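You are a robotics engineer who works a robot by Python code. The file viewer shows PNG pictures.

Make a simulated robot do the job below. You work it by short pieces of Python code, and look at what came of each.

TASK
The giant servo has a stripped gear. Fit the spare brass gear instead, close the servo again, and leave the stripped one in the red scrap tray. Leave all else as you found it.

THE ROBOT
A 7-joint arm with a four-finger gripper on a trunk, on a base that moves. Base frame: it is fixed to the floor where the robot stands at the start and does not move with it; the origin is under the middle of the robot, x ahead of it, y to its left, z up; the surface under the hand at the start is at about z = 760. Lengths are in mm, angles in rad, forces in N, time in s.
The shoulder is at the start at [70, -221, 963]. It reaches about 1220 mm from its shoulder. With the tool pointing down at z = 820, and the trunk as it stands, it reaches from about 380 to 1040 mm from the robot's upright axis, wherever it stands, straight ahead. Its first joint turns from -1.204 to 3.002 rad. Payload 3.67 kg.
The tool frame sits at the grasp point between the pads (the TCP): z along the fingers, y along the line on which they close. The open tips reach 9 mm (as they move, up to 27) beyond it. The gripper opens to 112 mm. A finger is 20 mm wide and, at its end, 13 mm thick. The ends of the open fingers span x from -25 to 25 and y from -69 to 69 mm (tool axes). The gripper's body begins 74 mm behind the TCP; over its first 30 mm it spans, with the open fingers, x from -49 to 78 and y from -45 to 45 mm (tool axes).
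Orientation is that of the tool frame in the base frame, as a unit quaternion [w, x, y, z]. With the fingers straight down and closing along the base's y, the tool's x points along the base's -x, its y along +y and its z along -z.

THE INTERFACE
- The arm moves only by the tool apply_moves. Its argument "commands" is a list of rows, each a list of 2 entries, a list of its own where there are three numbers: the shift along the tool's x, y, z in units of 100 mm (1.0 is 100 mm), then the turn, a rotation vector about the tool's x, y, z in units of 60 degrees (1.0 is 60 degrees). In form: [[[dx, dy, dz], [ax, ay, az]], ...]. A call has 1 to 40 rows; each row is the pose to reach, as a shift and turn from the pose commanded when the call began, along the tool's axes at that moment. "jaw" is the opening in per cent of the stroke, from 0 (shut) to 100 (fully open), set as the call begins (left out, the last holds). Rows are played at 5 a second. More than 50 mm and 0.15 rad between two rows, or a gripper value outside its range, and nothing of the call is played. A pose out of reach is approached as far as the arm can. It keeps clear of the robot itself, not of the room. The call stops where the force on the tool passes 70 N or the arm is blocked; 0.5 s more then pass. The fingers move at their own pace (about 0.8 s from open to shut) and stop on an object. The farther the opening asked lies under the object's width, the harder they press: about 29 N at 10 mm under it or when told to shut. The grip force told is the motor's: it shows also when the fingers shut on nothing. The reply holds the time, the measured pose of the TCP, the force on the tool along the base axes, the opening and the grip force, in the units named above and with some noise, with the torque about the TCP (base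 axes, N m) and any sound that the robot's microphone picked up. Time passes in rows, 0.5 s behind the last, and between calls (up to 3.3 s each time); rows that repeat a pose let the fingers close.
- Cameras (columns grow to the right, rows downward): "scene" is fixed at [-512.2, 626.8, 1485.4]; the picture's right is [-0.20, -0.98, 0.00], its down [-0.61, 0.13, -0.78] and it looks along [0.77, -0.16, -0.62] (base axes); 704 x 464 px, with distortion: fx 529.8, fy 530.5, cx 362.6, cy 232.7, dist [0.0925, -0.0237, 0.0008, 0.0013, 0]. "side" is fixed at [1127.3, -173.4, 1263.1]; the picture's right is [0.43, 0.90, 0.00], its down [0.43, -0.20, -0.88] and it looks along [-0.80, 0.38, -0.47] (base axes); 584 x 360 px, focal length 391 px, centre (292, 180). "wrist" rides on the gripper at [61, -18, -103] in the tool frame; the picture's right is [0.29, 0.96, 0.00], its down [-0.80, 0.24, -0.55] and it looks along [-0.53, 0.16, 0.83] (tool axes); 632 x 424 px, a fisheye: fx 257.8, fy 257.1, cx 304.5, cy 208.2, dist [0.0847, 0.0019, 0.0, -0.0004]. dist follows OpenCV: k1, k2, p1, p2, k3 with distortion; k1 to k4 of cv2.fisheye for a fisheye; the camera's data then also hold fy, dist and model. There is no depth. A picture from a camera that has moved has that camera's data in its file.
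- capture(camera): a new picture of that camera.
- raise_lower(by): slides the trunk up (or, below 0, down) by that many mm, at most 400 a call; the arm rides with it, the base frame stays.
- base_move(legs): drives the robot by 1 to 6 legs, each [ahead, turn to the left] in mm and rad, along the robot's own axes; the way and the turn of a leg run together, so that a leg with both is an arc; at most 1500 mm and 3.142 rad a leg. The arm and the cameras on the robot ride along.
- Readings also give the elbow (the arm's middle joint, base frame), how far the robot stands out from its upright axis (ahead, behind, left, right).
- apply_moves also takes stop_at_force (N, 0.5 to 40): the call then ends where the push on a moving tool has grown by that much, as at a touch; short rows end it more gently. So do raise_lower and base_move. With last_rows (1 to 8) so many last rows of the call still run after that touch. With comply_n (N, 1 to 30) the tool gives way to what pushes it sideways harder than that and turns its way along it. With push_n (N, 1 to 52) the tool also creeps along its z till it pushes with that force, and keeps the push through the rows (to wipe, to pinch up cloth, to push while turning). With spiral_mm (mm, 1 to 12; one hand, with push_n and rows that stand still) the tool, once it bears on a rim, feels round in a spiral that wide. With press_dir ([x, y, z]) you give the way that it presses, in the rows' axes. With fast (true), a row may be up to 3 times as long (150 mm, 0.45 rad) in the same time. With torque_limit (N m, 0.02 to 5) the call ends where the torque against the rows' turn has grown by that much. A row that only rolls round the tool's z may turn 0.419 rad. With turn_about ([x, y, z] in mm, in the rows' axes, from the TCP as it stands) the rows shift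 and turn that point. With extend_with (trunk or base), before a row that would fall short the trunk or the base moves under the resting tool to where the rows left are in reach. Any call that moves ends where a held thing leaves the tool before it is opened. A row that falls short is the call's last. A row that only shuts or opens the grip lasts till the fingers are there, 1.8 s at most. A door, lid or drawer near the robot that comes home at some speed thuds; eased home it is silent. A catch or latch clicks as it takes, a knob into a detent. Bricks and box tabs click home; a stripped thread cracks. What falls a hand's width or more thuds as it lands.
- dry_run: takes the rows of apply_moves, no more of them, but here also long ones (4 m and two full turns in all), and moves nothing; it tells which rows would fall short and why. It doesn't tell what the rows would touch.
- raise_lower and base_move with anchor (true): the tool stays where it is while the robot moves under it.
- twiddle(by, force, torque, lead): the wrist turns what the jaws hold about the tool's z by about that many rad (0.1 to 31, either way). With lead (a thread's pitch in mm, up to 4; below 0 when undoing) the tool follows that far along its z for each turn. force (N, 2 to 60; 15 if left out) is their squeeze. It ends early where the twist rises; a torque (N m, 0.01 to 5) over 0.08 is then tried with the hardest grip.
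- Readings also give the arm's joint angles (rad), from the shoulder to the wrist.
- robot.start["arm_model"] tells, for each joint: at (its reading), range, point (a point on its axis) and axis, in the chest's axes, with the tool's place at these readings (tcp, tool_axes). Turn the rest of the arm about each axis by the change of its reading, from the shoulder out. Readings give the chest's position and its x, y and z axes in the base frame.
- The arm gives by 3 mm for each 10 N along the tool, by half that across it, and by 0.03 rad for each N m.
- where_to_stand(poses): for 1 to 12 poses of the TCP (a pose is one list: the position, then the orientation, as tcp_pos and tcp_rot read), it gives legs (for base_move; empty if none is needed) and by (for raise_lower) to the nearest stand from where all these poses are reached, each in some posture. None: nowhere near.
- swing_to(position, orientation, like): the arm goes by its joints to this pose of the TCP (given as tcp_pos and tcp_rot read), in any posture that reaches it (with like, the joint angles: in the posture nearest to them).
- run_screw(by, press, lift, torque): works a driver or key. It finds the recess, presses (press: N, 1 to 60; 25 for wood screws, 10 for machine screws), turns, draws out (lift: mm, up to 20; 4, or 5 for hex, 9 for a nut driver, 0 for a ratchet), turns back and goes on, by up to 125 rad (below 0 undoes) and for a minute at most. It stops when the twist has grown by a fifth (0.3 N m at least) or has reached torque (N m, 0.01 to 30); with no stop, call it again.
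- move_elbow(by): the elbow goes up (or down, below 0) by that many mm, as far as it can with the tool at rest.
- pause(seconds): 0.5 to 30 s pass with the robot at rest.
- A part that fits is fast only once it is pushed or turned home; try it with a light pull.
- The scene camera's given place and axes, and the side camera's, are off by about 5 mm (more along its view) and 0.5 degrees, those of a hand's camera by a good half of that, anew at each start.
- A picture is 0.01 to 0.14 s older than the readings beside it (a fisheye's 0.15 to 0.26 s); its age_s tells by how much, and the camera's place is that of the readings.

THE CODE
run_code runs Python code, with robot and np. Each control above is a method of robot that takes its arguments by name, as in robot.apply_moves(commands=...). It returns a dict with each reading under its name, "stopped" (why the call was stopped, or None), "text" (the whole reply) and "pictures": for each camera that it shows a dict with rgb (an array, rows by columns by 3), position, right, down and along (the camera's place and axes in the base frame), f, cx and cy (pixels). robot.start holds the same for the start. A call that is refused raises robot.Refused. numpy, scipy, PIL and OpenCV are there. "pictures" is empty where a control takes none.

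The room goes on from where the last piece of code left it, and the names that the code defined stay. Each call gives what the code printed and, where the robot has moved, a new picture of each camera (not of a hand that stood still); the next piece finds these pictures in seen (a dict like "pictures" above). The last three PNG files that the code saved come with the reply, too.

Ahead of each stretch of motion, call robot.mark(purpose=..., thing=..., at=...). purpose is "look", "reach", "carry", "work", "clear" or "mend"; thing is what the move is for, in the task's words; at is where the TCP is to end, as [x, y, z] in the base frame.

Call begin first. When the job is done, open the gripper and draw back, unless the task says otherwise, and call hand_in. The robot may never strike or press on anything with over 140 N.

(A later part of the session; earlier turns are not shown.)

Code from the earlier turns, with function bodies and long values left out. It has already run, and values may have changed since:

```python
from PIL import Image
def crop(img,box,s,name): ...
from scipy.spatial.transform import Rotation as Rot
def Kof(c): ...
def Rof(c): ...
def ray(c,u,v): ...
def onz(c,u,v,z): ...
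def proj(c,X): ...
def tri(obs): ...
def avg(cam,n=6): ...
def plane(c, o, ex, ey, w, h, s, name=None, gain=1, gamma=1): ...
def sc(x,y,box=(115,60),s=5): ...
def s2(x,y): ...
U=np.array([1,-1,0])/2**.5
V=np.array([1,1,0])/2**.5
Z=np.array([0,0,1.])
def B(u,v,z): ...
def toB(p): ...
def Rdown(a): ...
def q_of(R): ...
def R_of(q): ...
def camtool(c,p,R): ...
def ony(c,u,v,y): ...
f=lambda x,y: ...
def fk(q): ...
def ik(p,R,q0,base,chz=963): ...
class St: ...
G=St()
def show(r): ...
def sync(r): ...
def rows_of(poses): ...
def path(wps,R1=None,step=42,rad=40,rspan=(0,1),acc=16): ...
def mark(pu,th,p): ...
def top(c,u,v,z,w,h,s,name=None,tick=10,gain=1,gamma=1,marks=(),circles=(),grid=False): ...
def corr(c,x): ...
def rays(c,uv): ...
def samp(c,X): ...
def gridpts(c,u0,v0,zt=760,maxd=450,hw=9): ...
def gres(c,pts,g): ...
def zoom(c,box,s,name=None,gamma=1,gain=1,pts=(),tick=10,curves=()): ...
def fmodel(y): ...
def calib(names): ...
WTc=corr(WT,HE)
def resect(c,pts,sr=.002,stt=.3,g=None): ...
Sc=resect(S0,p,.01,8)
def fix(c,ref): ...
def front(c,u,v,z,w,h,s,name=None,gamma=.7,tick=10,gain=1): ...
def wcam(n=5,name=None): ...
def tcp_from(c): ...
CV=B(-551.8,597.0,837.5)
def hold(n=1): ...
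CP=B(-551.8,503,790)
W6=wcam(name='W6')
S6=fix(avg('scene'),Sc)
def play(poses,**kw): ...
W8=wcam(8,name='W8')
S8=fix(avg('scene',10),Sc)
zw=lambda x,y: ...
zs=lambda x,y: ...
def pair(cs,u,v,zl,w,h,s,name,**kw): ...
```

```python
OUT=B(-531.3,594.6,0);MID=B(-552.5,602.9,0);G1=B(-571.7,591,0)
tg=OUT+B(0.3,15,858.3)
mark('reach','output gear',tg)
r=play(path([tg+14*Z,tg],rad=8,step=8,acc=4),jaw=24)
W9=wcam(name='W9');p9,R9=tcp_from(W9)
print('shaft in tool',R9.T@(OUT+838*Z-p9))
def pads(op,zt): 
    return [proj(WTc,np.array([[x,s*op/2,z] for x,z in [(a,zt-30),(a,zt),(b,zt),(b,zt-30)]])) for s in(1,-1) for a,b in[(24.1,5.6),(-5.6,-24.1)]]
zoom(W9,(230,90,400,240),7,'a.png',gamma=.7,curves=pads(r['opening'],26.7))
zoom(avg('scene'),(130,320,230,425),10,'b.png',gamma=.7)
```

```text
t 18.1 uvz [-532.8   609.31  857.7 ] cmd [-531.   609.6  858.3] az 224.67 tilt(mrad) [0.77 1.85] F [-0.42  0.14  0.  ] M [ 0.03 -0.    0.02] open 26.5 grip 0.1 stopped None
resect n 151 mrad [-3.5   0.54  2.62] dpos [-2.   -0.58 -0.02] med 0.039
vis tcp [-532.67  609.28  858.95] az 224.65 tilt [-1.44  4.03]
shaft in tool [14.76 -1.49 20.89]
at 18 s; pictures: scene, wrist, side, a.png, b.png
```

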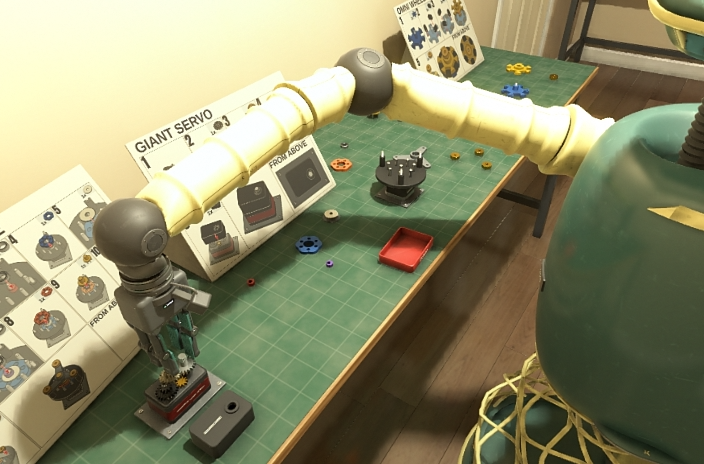

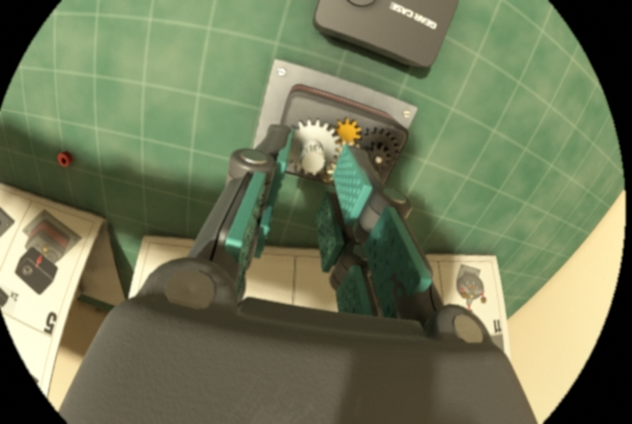

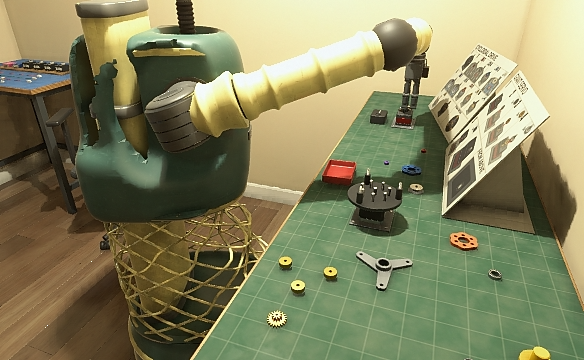

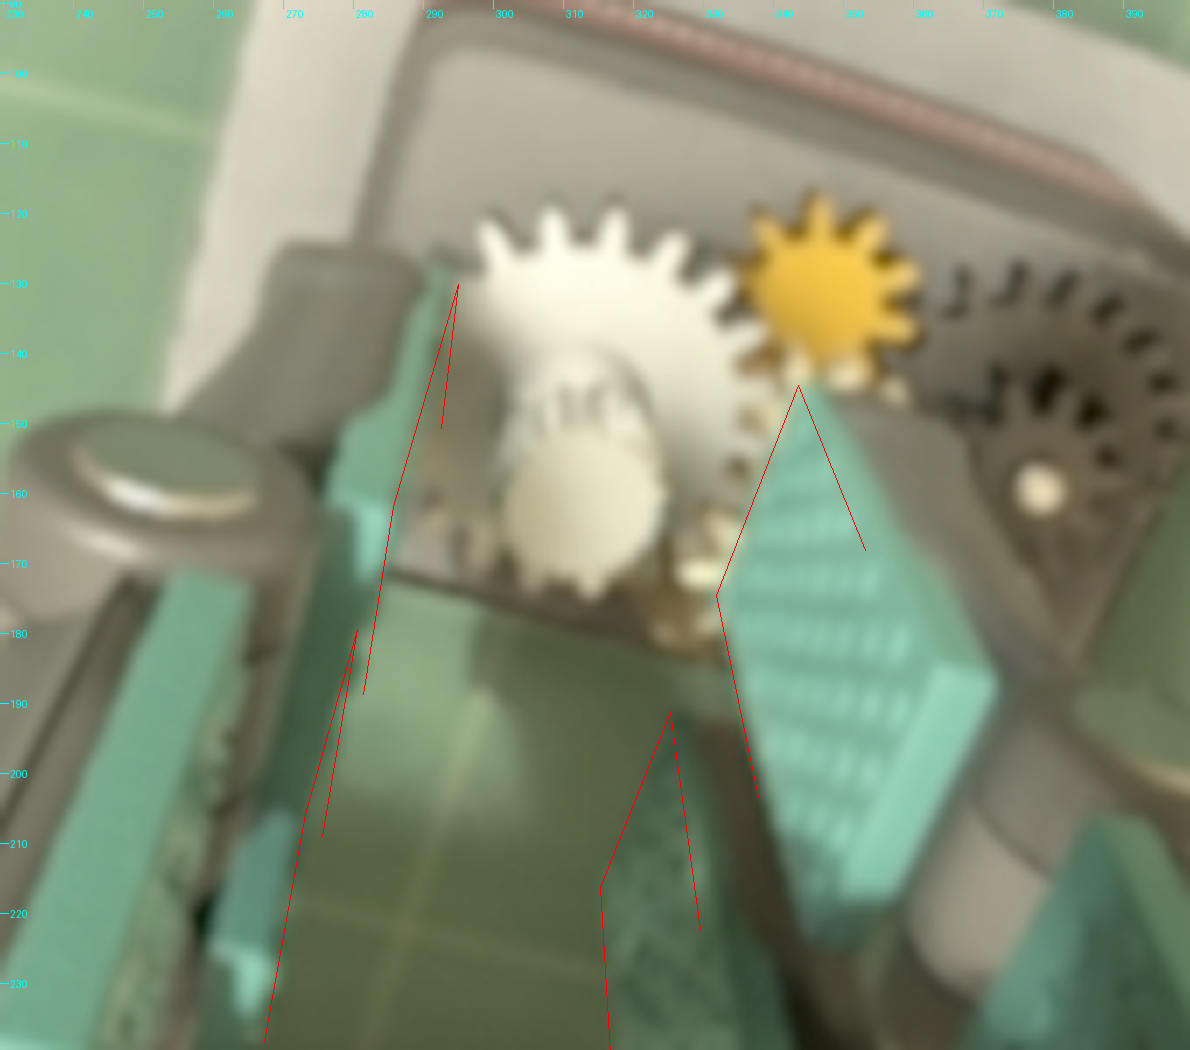

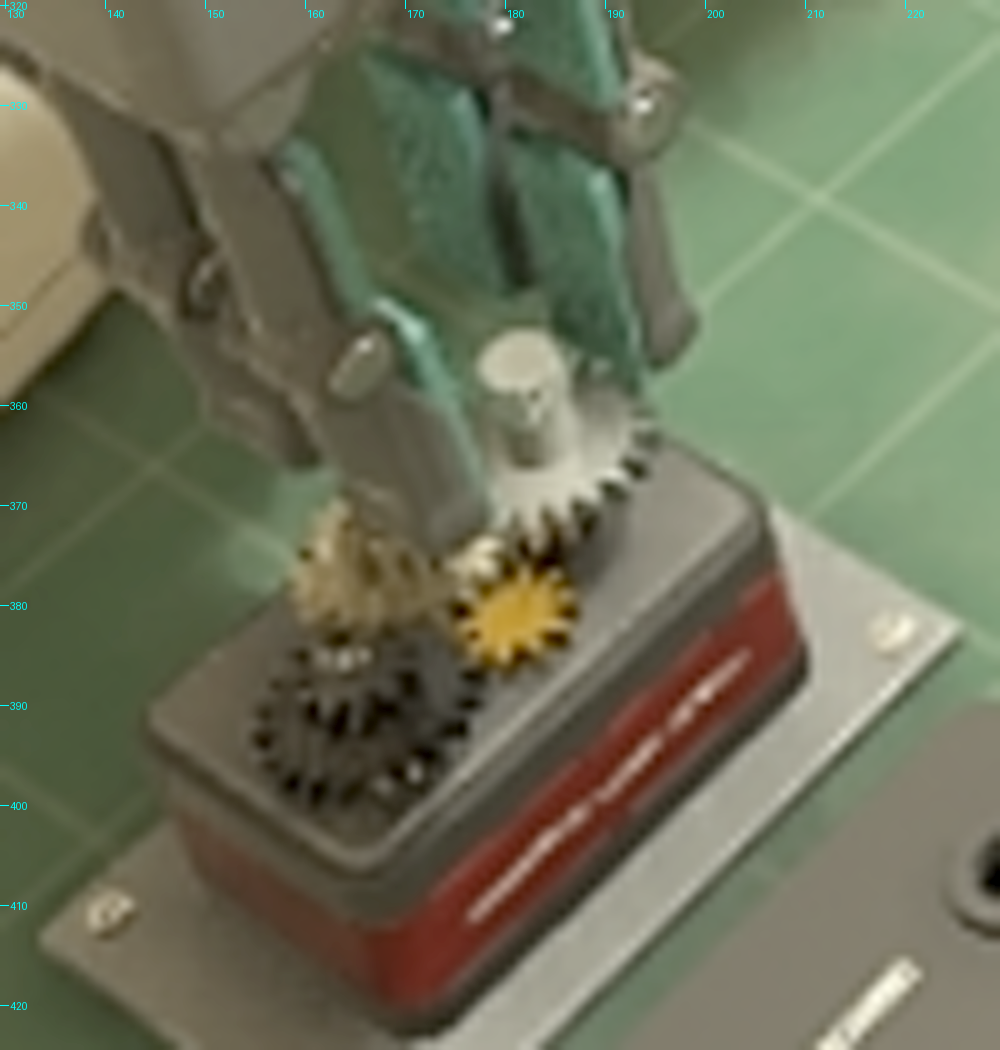

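```python
r=play([(G.p+B(1.4,0,-.8),G.R)])
r=play(hold(),jaw=3)
W10=wcam(name='W10');OUT_HOME=tcp_from(W10);OUT_CMD=G.p.copy()
print('shaft in tool',OUT_HOME[1].T@(OUT+838*Z-OUT_HOME[0]))
zoom(W10,(230,90,400,240),7,'a.png',gamma=.7)
```

```text
t 18.6 uvz [-530.33  609.53  858.  ] cmd [-529.6  609.6  857.5] az 224.56 tilt(mrad) [2.62 1.07] F [0.   0.14 0.9 ] M [-0.04  0.04 -0.01] open 26.5 grip 0.1 stopped None
t 19.4 uvz [-530.61  609.67  857.9 ] cmd [-529.6  609.6  857.5] az 224.56 tilt(mrad) [0. 0.] F [-0.99  0.71  1.9 ] M [ 0.06  0.04 -0.03] open 12.0 grip 22.2 stopped None
   >> mean force: [-0.06, 1.26, 0.58]
resect n 174 mrad [-2.07 -0.68 -0.5 ] dpos [-1.16  0.39 -1.05] med 0.035
vis tcp [-531.34  609.62  857.78] az 224.63 tilt [-2.38  4.69]
shaft in tool [15.11 -0.18 19.71]
at 19 s; pictures: scene, wrist, side, a.png
```

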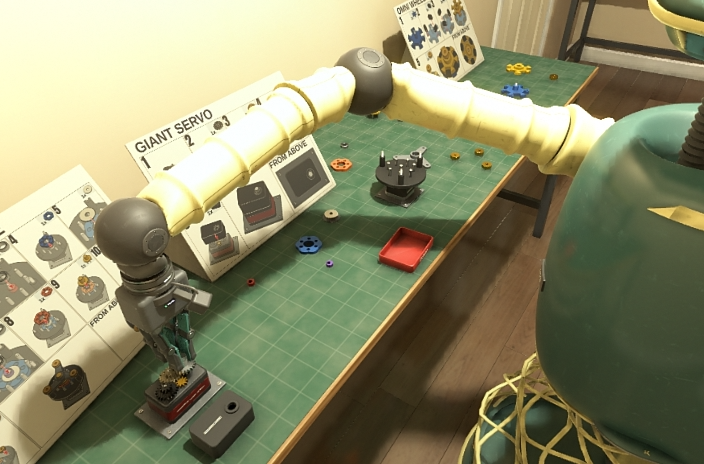

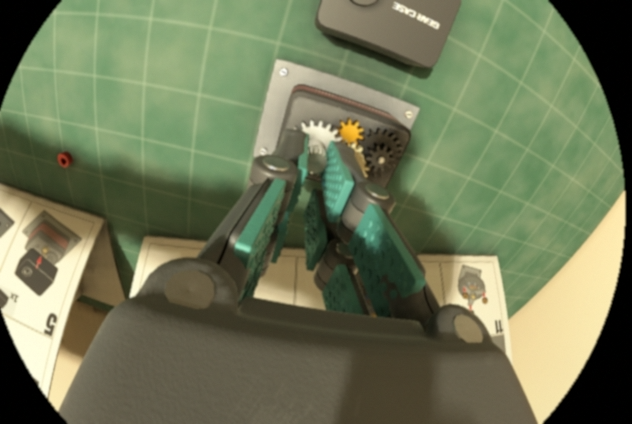

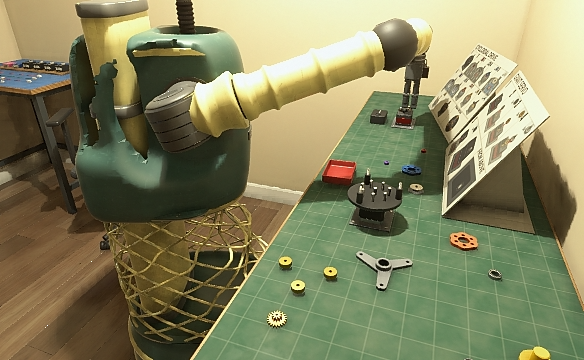

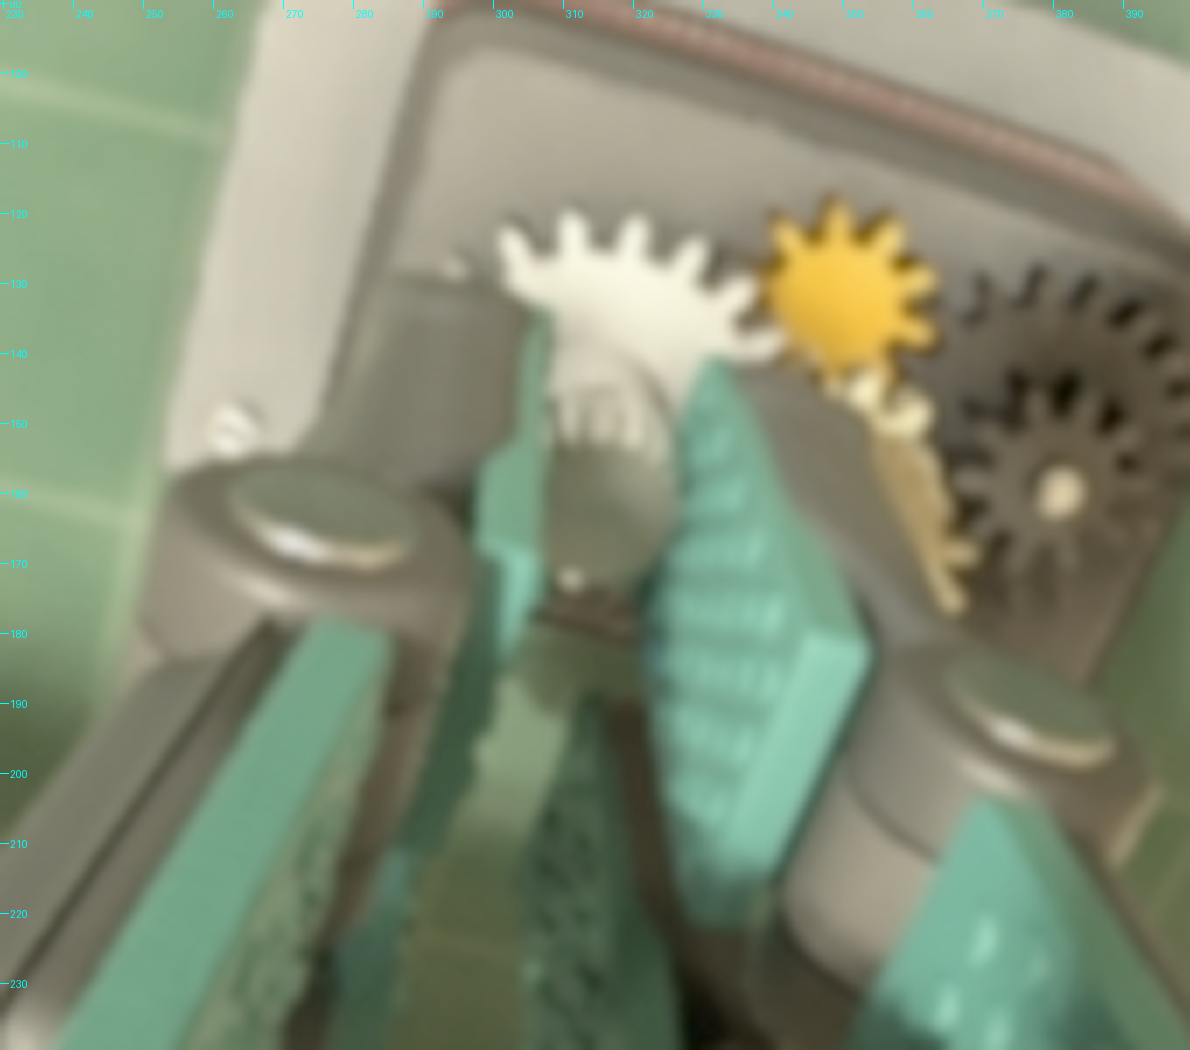

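```python
OP=B(-440,590,795)
mark('carry','output gear',OP)
r=play(path([G.p+B(-.5,0,38)],step=5,acc=3),stop_at_force=10)
W11=wcam(name='W11');tcp_from(W11);S11=fix(avg('scene',10),Sc)
zoom(W11,(230,90,400,240),7,'a.png',gamma=.7)
zoom(S11,(130,320,230,425),10,'b.png',gamma=.7)
zoom(avg('side',10),(385,75,430,130),16,'c.png',gamma=.7)
```

```text
t 21.8 uvz [-531.11  609.6   896.5 ] cmd [-530.1  609.6  895.5] az 224.77 tilt(mrad) [0.77 1.85] F [-0.64  1.06 -0.7 ] M [ 0.01 -0.01 -0.05] open 12.0 grip 22.2 stopped None
resect n 160 mrad [-3.11  2.34  0.63] dpos [-0.85 -0.77 -1.32] med 0.036
vis tcp [-531.64  609.35  895.39] az 224.65 tilt [-1.87  4.54]
at 22 s; pictures: scene, wrist, side, a.png, b.png, c.png
```

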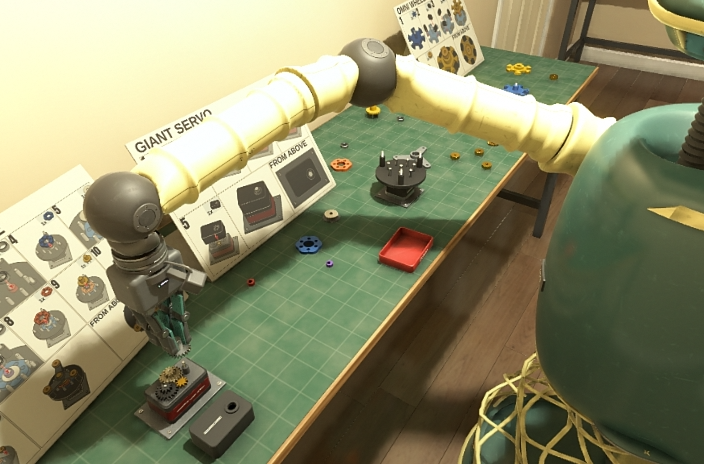

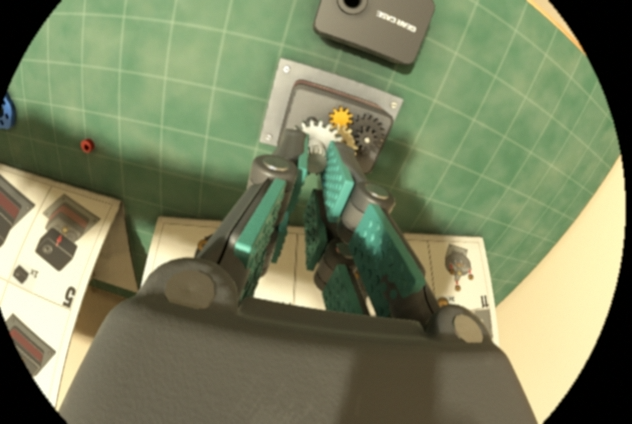

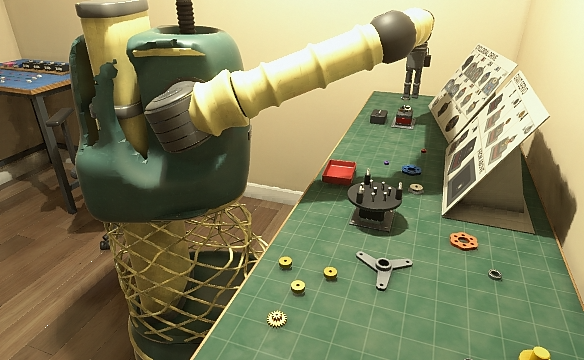

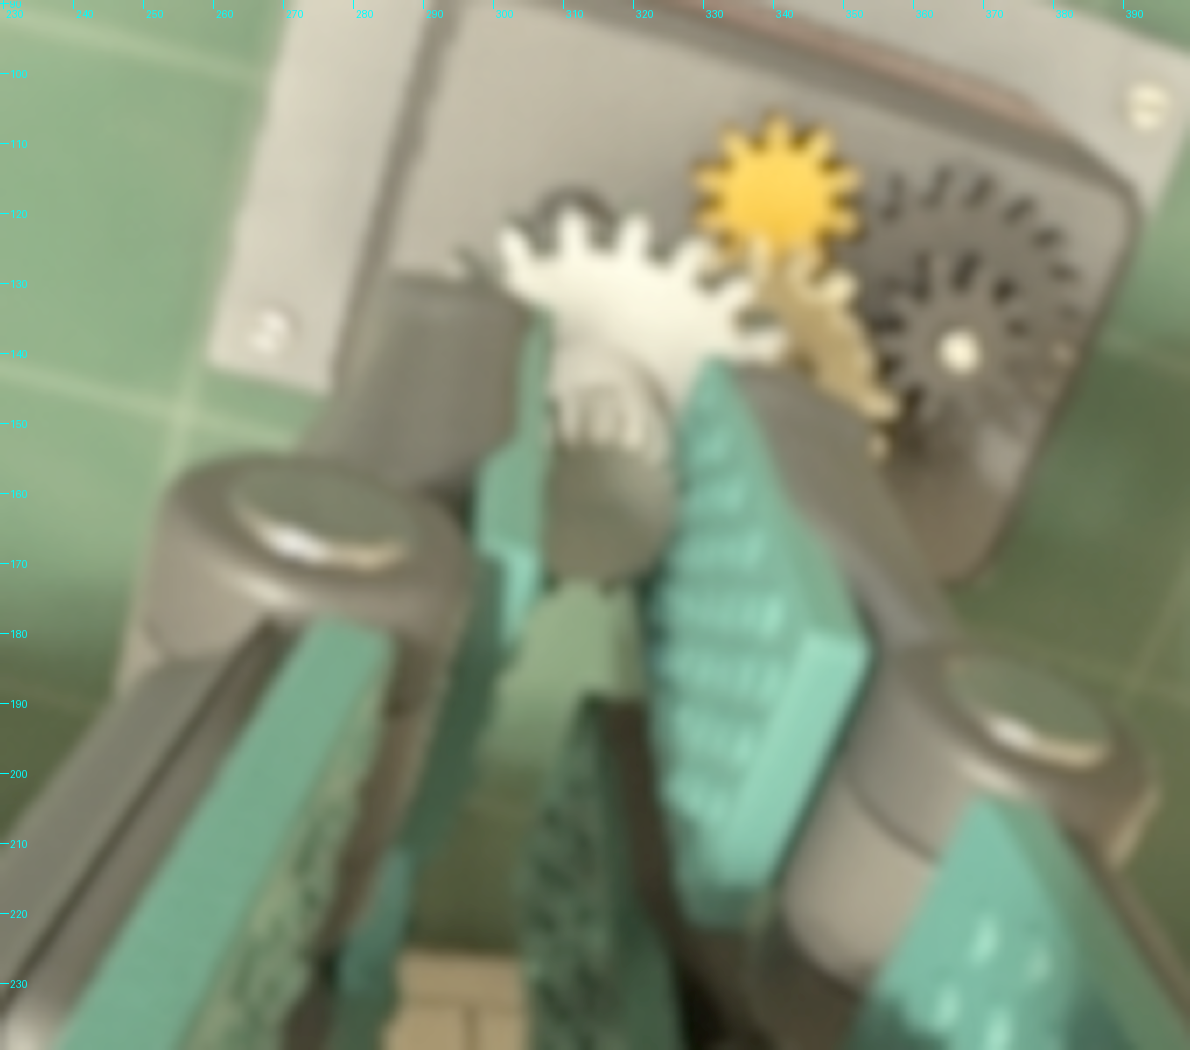

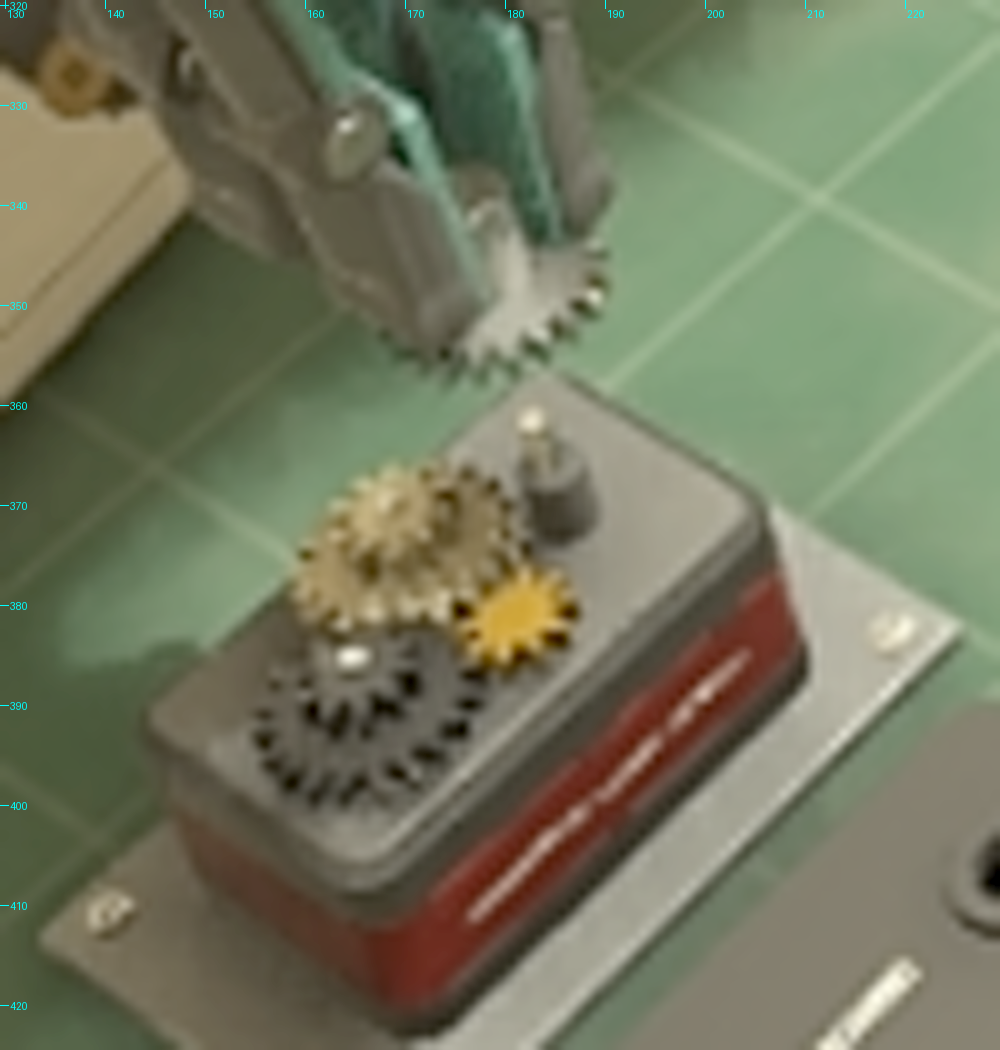

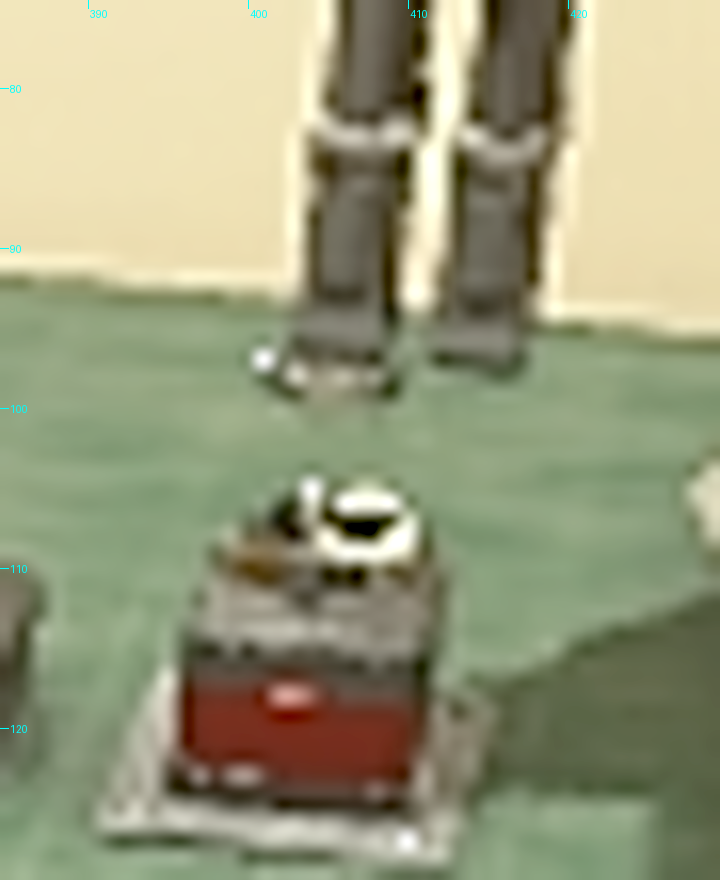

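```python
for z in (828,830,832): print(z,toB(onz(S11,130+532/10-.5,320+418/10-.5,z)))
r=play(path([OP+100*Z,OP+8*Z],rad=45,step=30,acc=10))
r=play(path([OP-5*Z],step=2,acc=4),stop_at_force=2.5)
W12=wcam(name='W12');OUT_PARK=tcp_from(W12);OUT_PARK_CMD=G.p.copy()
zoom(W12,(230,90,400,240),7,'a.png',gamma=.7)
```

```text
828 [-530.42  597.2   828.  ]
830 [-531.28  595.63  830.  ]
832 [-532.14  594.06  832.  ]
t 24.1 uvz [-439.82  591.    803.5 ] cmd [-440.  590.  803.] az 224.67 tilt(mrad) [-1.85  0.77] F [-0.57 -0.14 -0.6 ] M [ 0.02  0.04 -0.01] open 12.0 grip 22.5 stopped None
t 25.6 uvz [-441.8   590.43  795.1 ] cmd [-440.    590.    795.11] az 224.67 tilt(mrad) [-1.85  0.77] F [-0.42 -0.57  0.  ] M [-0.01 -0.03 -0.04] open 12.0 grip 22.8 stopped stopped in row 5: the force on the tool changed by as much as was asked; the commanded pose now lies on the row's line, as far along as the tool got
resect n 85 mrad [-3.17  0.31  0.5 ] dpos [-0.46  0.14 -2.06] med 0.047
vis tcp [-440.96  590.89  796.14] az 224.63 tilt [-2.12  2.48]
at 26 s; pictures: scene, wrist, side, a.png
```

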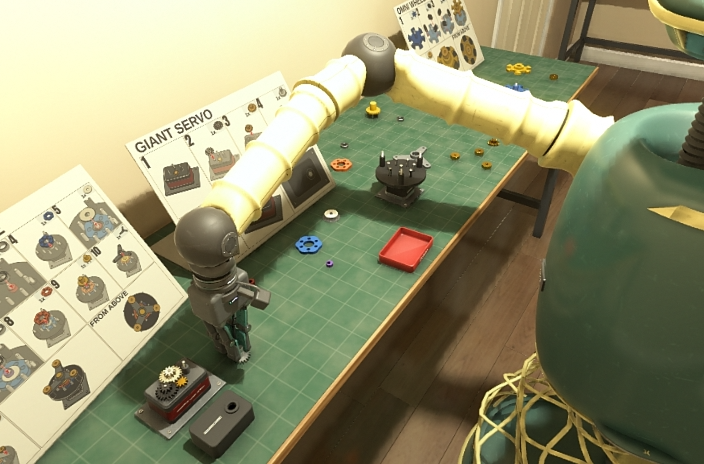

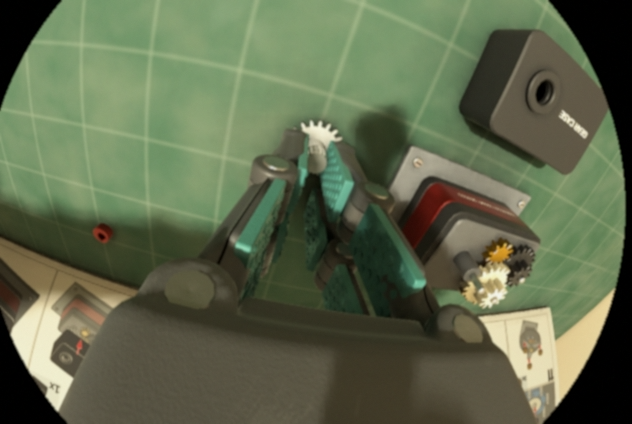

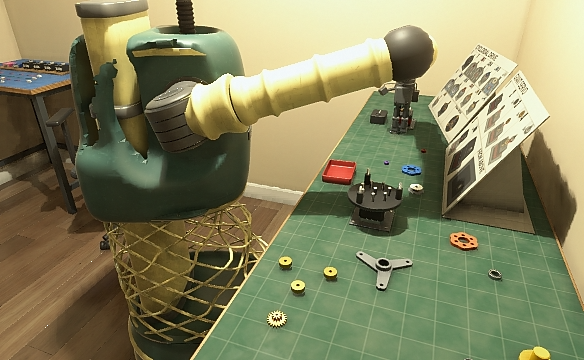

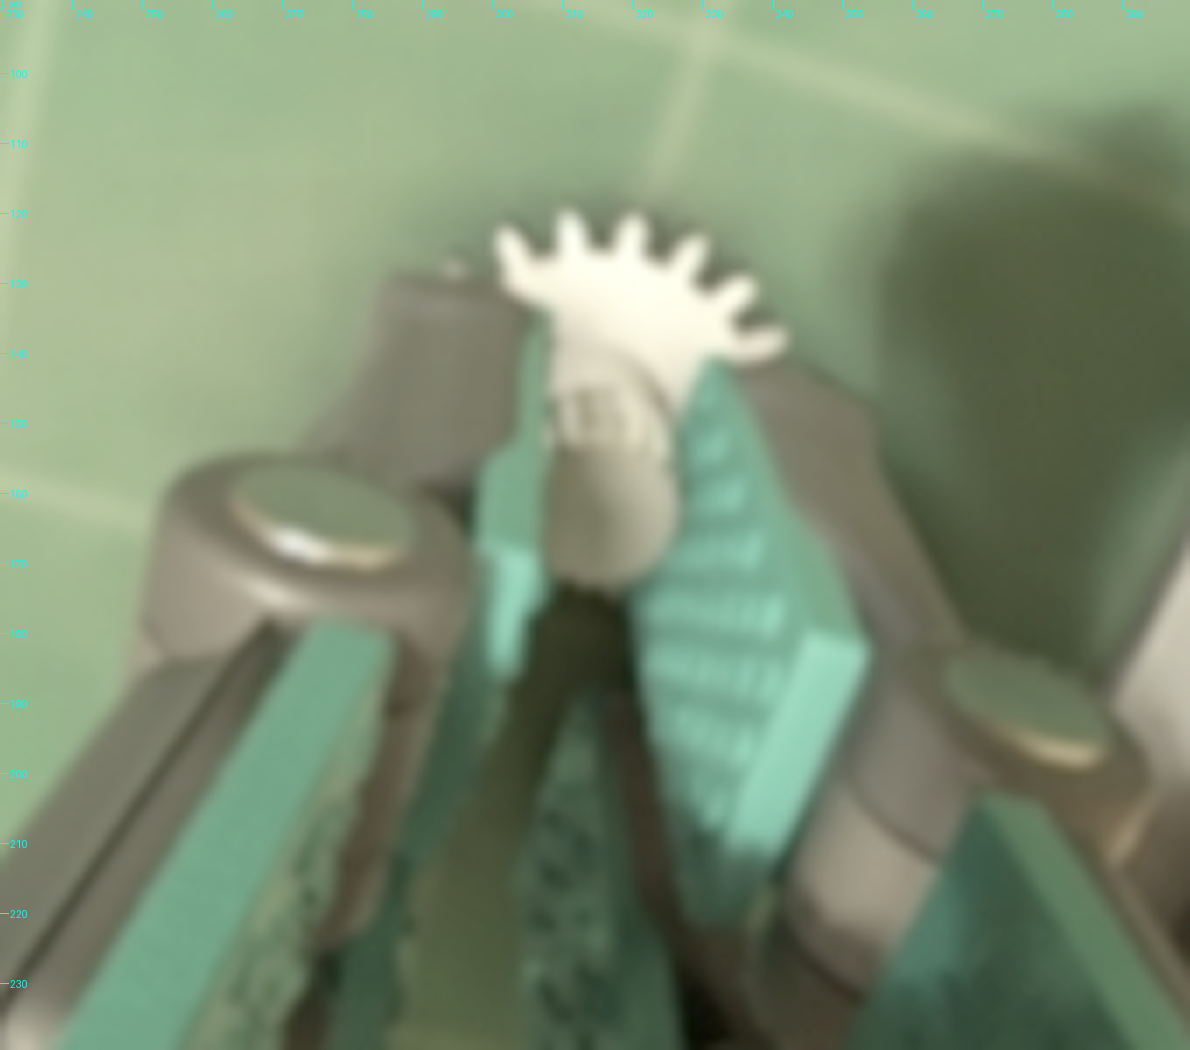

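```python
S12=fix(avg('scene',10),Sc)
def gear_outline(N,ph,m=1.5,ra=None,bl=.15):
    rp=N*m/2;ra=ra or rp+m;rf=rp-1.25*m;al=np.radians(20);rb=rp*np.cos(al);inv=lambda a:np.tan(a)-a
    rs=np.linspace(max(rf,rb),ra,5);h=(np.pi*m/2-bl)/2/rp+inv(al)-inv(np.arccos(np.clip(rb/rs,0,1)))
    rs=np.r_[rf,rs];h=np.r_[h[0],h];L=[]
    for k in range(N):
        a=np.radians(ph)+2*np.pi*k/N
        L+=[(r_*np.cos(a-t),r_*np.sin(a-t)) for r_,t in zip(rs,h)]+[(r_*np.cos(a+t),r_*np.sin(a+t)) for r_,t in zip(rs[::-1],h[::-1])]
    return np.array(L+L[:1])
def g3(C,z,N,ph,**k): o=gear_outline(N,ph,**k);return C+o[:,:1]*U+o[:,1:]*V+z*Z
def c3(C,z,r_): a=np.linspace(0,2*np.pi,30)[:,None];return C+r_*np.cos(a)*U+r_*np.sin(a)*V+z*Z
def phase(c,C,z,N,a0,a1,rr,sign=1):
    n=int((a1-a0)/(360/N));a=np.radians(np.linspace(a0,a0+n*360/N,n*16,endpoint=False))
    X=np.array([C+r_*(np.cos(a)[:,None]*U+np.sin(a)[:,None]*V)+z*Z for r_ in rr]);g=samp(c,X)[0]
    g=g.mean(0)@(np.ones(3)/3*sign if np.isscalar(sign) else np.array(sign));g=g-np.polyval(np.polyfit(a,g,1),a)*(n>2)
    w=(g*np.exp(1j*N*a)).mean();return round(np.degrees(np.angle(w))/N%(360/N),2),round(abs(w),1)
print('out',phase(W8,OUT,826,20,230,420,[15,15.5,16]),'midpin',phase(W8,MID,827.4,10,0,360,[7.5,8]),'midwheel',phase(W8,MID,819,20,100,200,[15,15.5,16]),'motor',phase(W11,B(-550.6,583,0),812,10,150,400,[7.5,8],[1,0,-1]))
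def model(c,pm=16,pw=4,p1=0):
    return [proj(c,x) for x in [g3(MID,827.4,10,pm),g3(MID,819,20,pw),g3(G1,819.5,10,p1),c3(OUT,830.5,2),c3(OUT,819.8,5),c3(OUT,805,5),c3(G1,821.5,2)]]
zoom(W12,(440,225,550,320),10,'a.png',gamma=.7,curves=model(W12))
zoom(W12,(440,225,550,320),10,'b.png',gamma=.7)
pair([W9,W10,W11],-571.7,591,[819.5],40,40,12,'c.png',gamma=.8,gain=2)
```

```text
out (np.float64(4.63), np.float64(24.4)) midpin (np.float64(13.64), np.float64(15.6)) midwheel (np.float64(12.97), np.float64(19.4)) motor (np.float64(1.29), np.float64(7.3))
at 26 s; pictures: a.png, b.png, c.png
```

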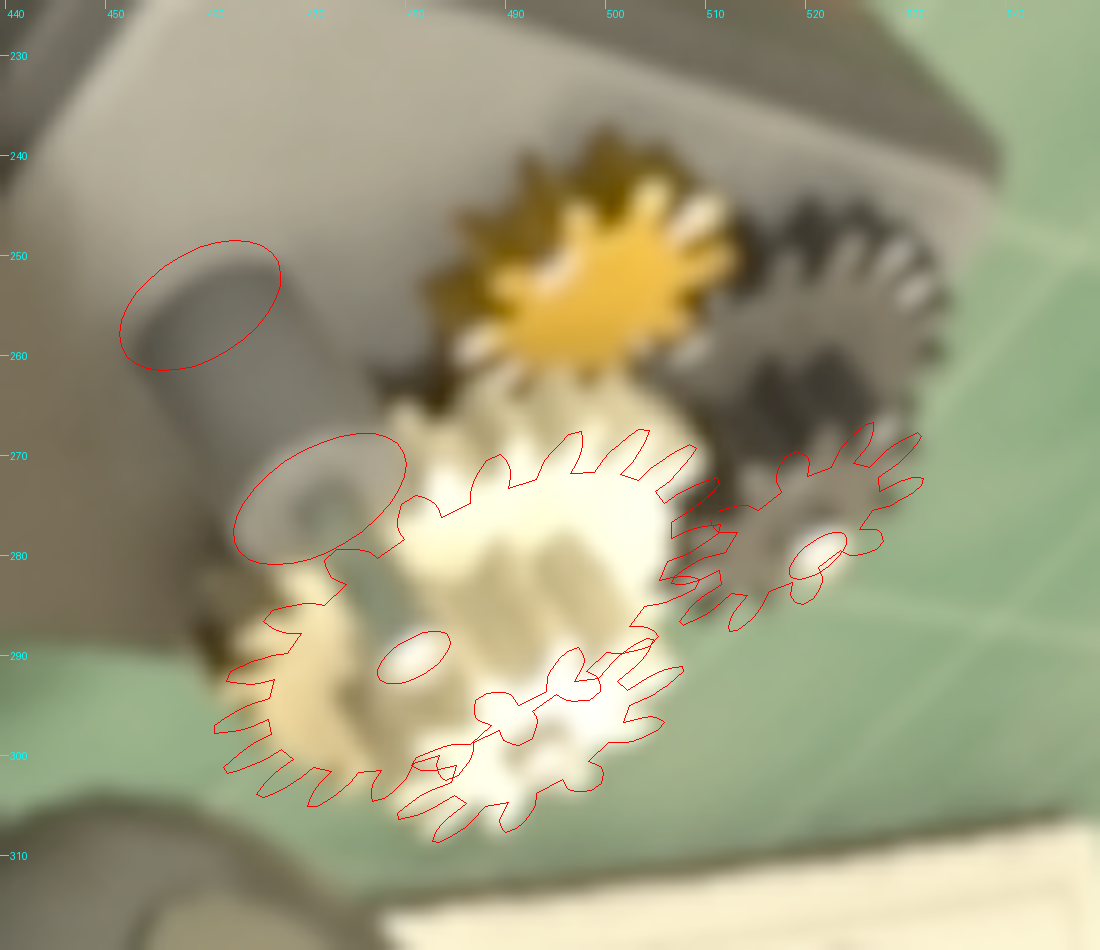

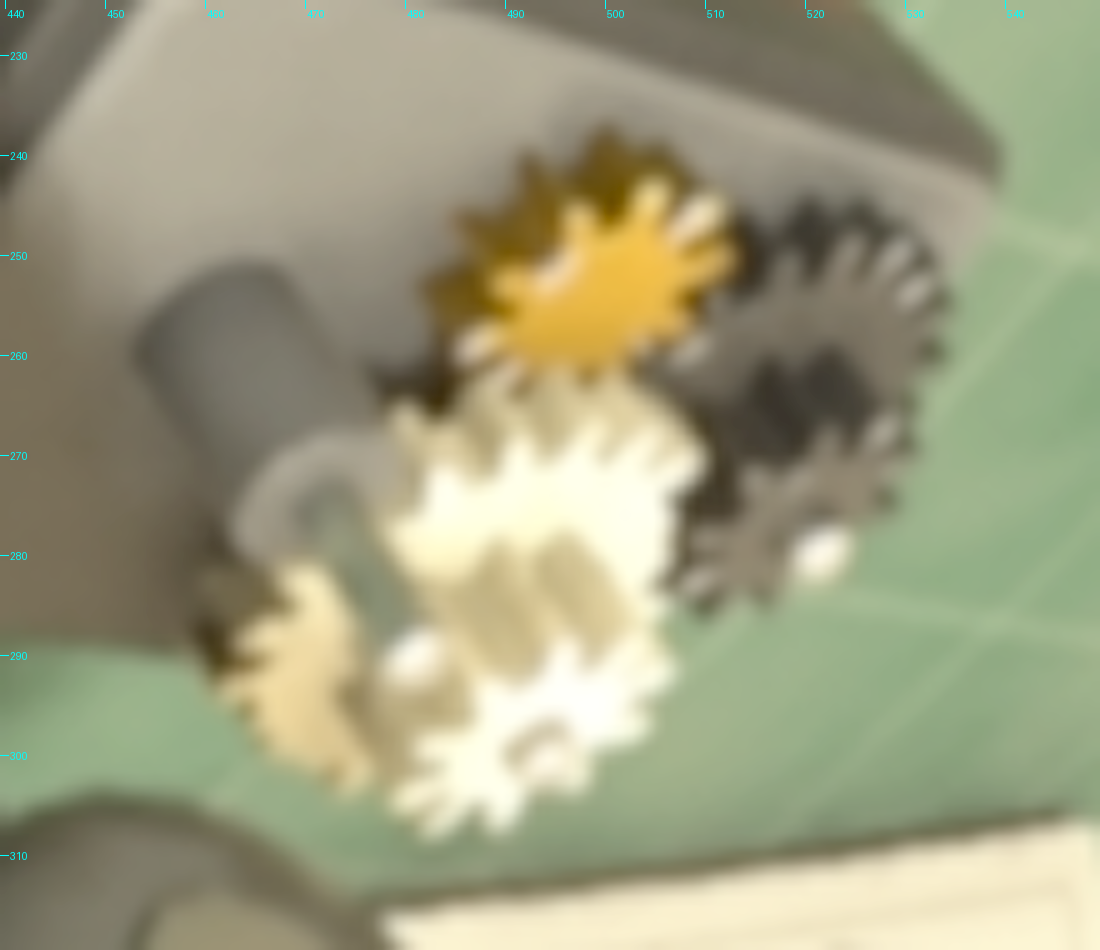

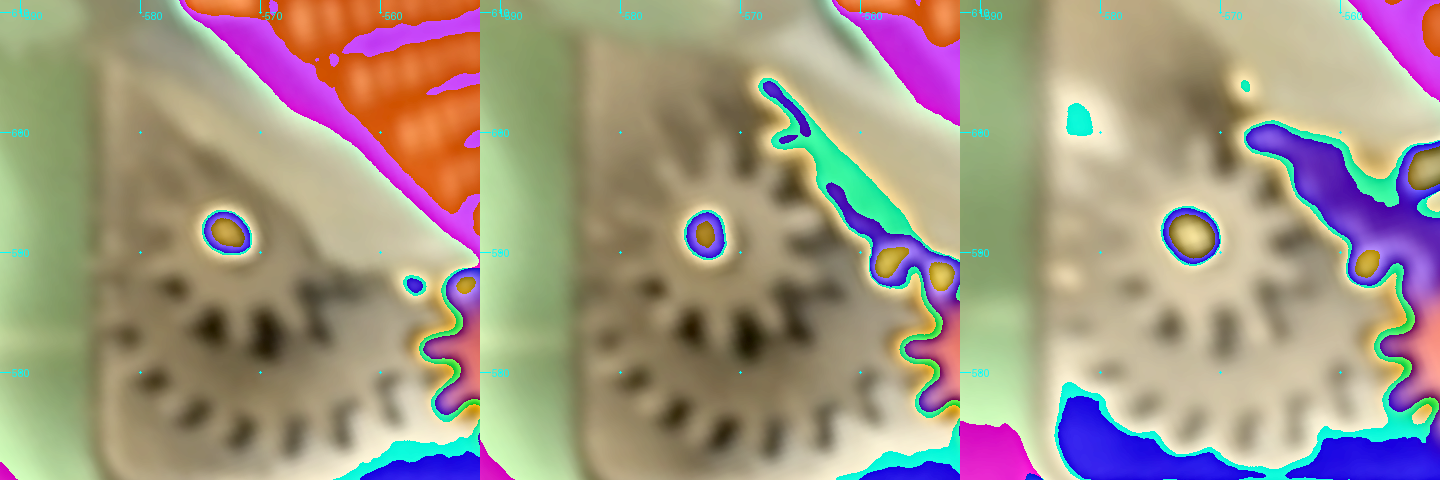

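```python
mark('clear','output gear',G.p+60*Z)
r=play(hold(),jaw=23)
W13=wcam()
RM=Rdown(256.8);MG=MID-15*RM[:,0]
mark('reach','stripped gear',MG+848.8*Z)
r=play(path([G.p+88*Z,MG+B(.8,0,883),MG+B(.8,0,860)],RM,rad=[35,14],step=26,acc=9,rspan=(.15,.85)))
W14=wcam(name='W14');p,R=tcp_from(W14);print('mid in tool',R.T@(MID+826*Z-p))
zoom(W14,(230,70,400,220),7,'a.png',gamma=.9,curves=[proj(W14,g3(MID,826.3,10,13.8,ra=8.7)),proj(W14,g3(MID,819,20,13.8,ra=16.2)),proj(W14,c3(OUT,830.3,2)),proj(W14,c3(MID,827.4,2))])
zoom(W14,(230,70,400,220),7,'b.png',gamma=.9)
```

```text
t 26.2 uvz [-441.73  590.65  794.8 ] cmd [-440.    590.    795.11] az 224.67 tilt(mrad) [-1.85  0.77] F [ 0.28 -0.28  0.6 ] M [ 0.02 -0.01 -0.01] open 26.2 grip 0.1 stopped None
   >> mean force: [-0.09, 0.01, 0.1]
resect n 87 mrad [-3.45  0.39  0.39] dpos [-0.44  0.09 -2.13] med 0.044
t 29.1 uvz [-559.75  615.32  859.5 ] cmd [-559.6   615.65  860.  ] az 256.93 tilt(mrad) [0. 0.] F [-0.28  0.57 -0.1 ] M [-0.01 -0.04 -0.01] open 26.2 grip 0.1 stopped None
resect n 112 mrad [-2.09  2.38  1.03] dpos [-1.41 -0.78 -1.19] med 0.043
vis tcp [-559.97  614.69  860.05] az 256.92 tilt [-0.63  2.51]
mid in tool [14.04 -0.08 34.01]
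at 29 s; pictures: scene, wrist, side, a.png, b.png
```

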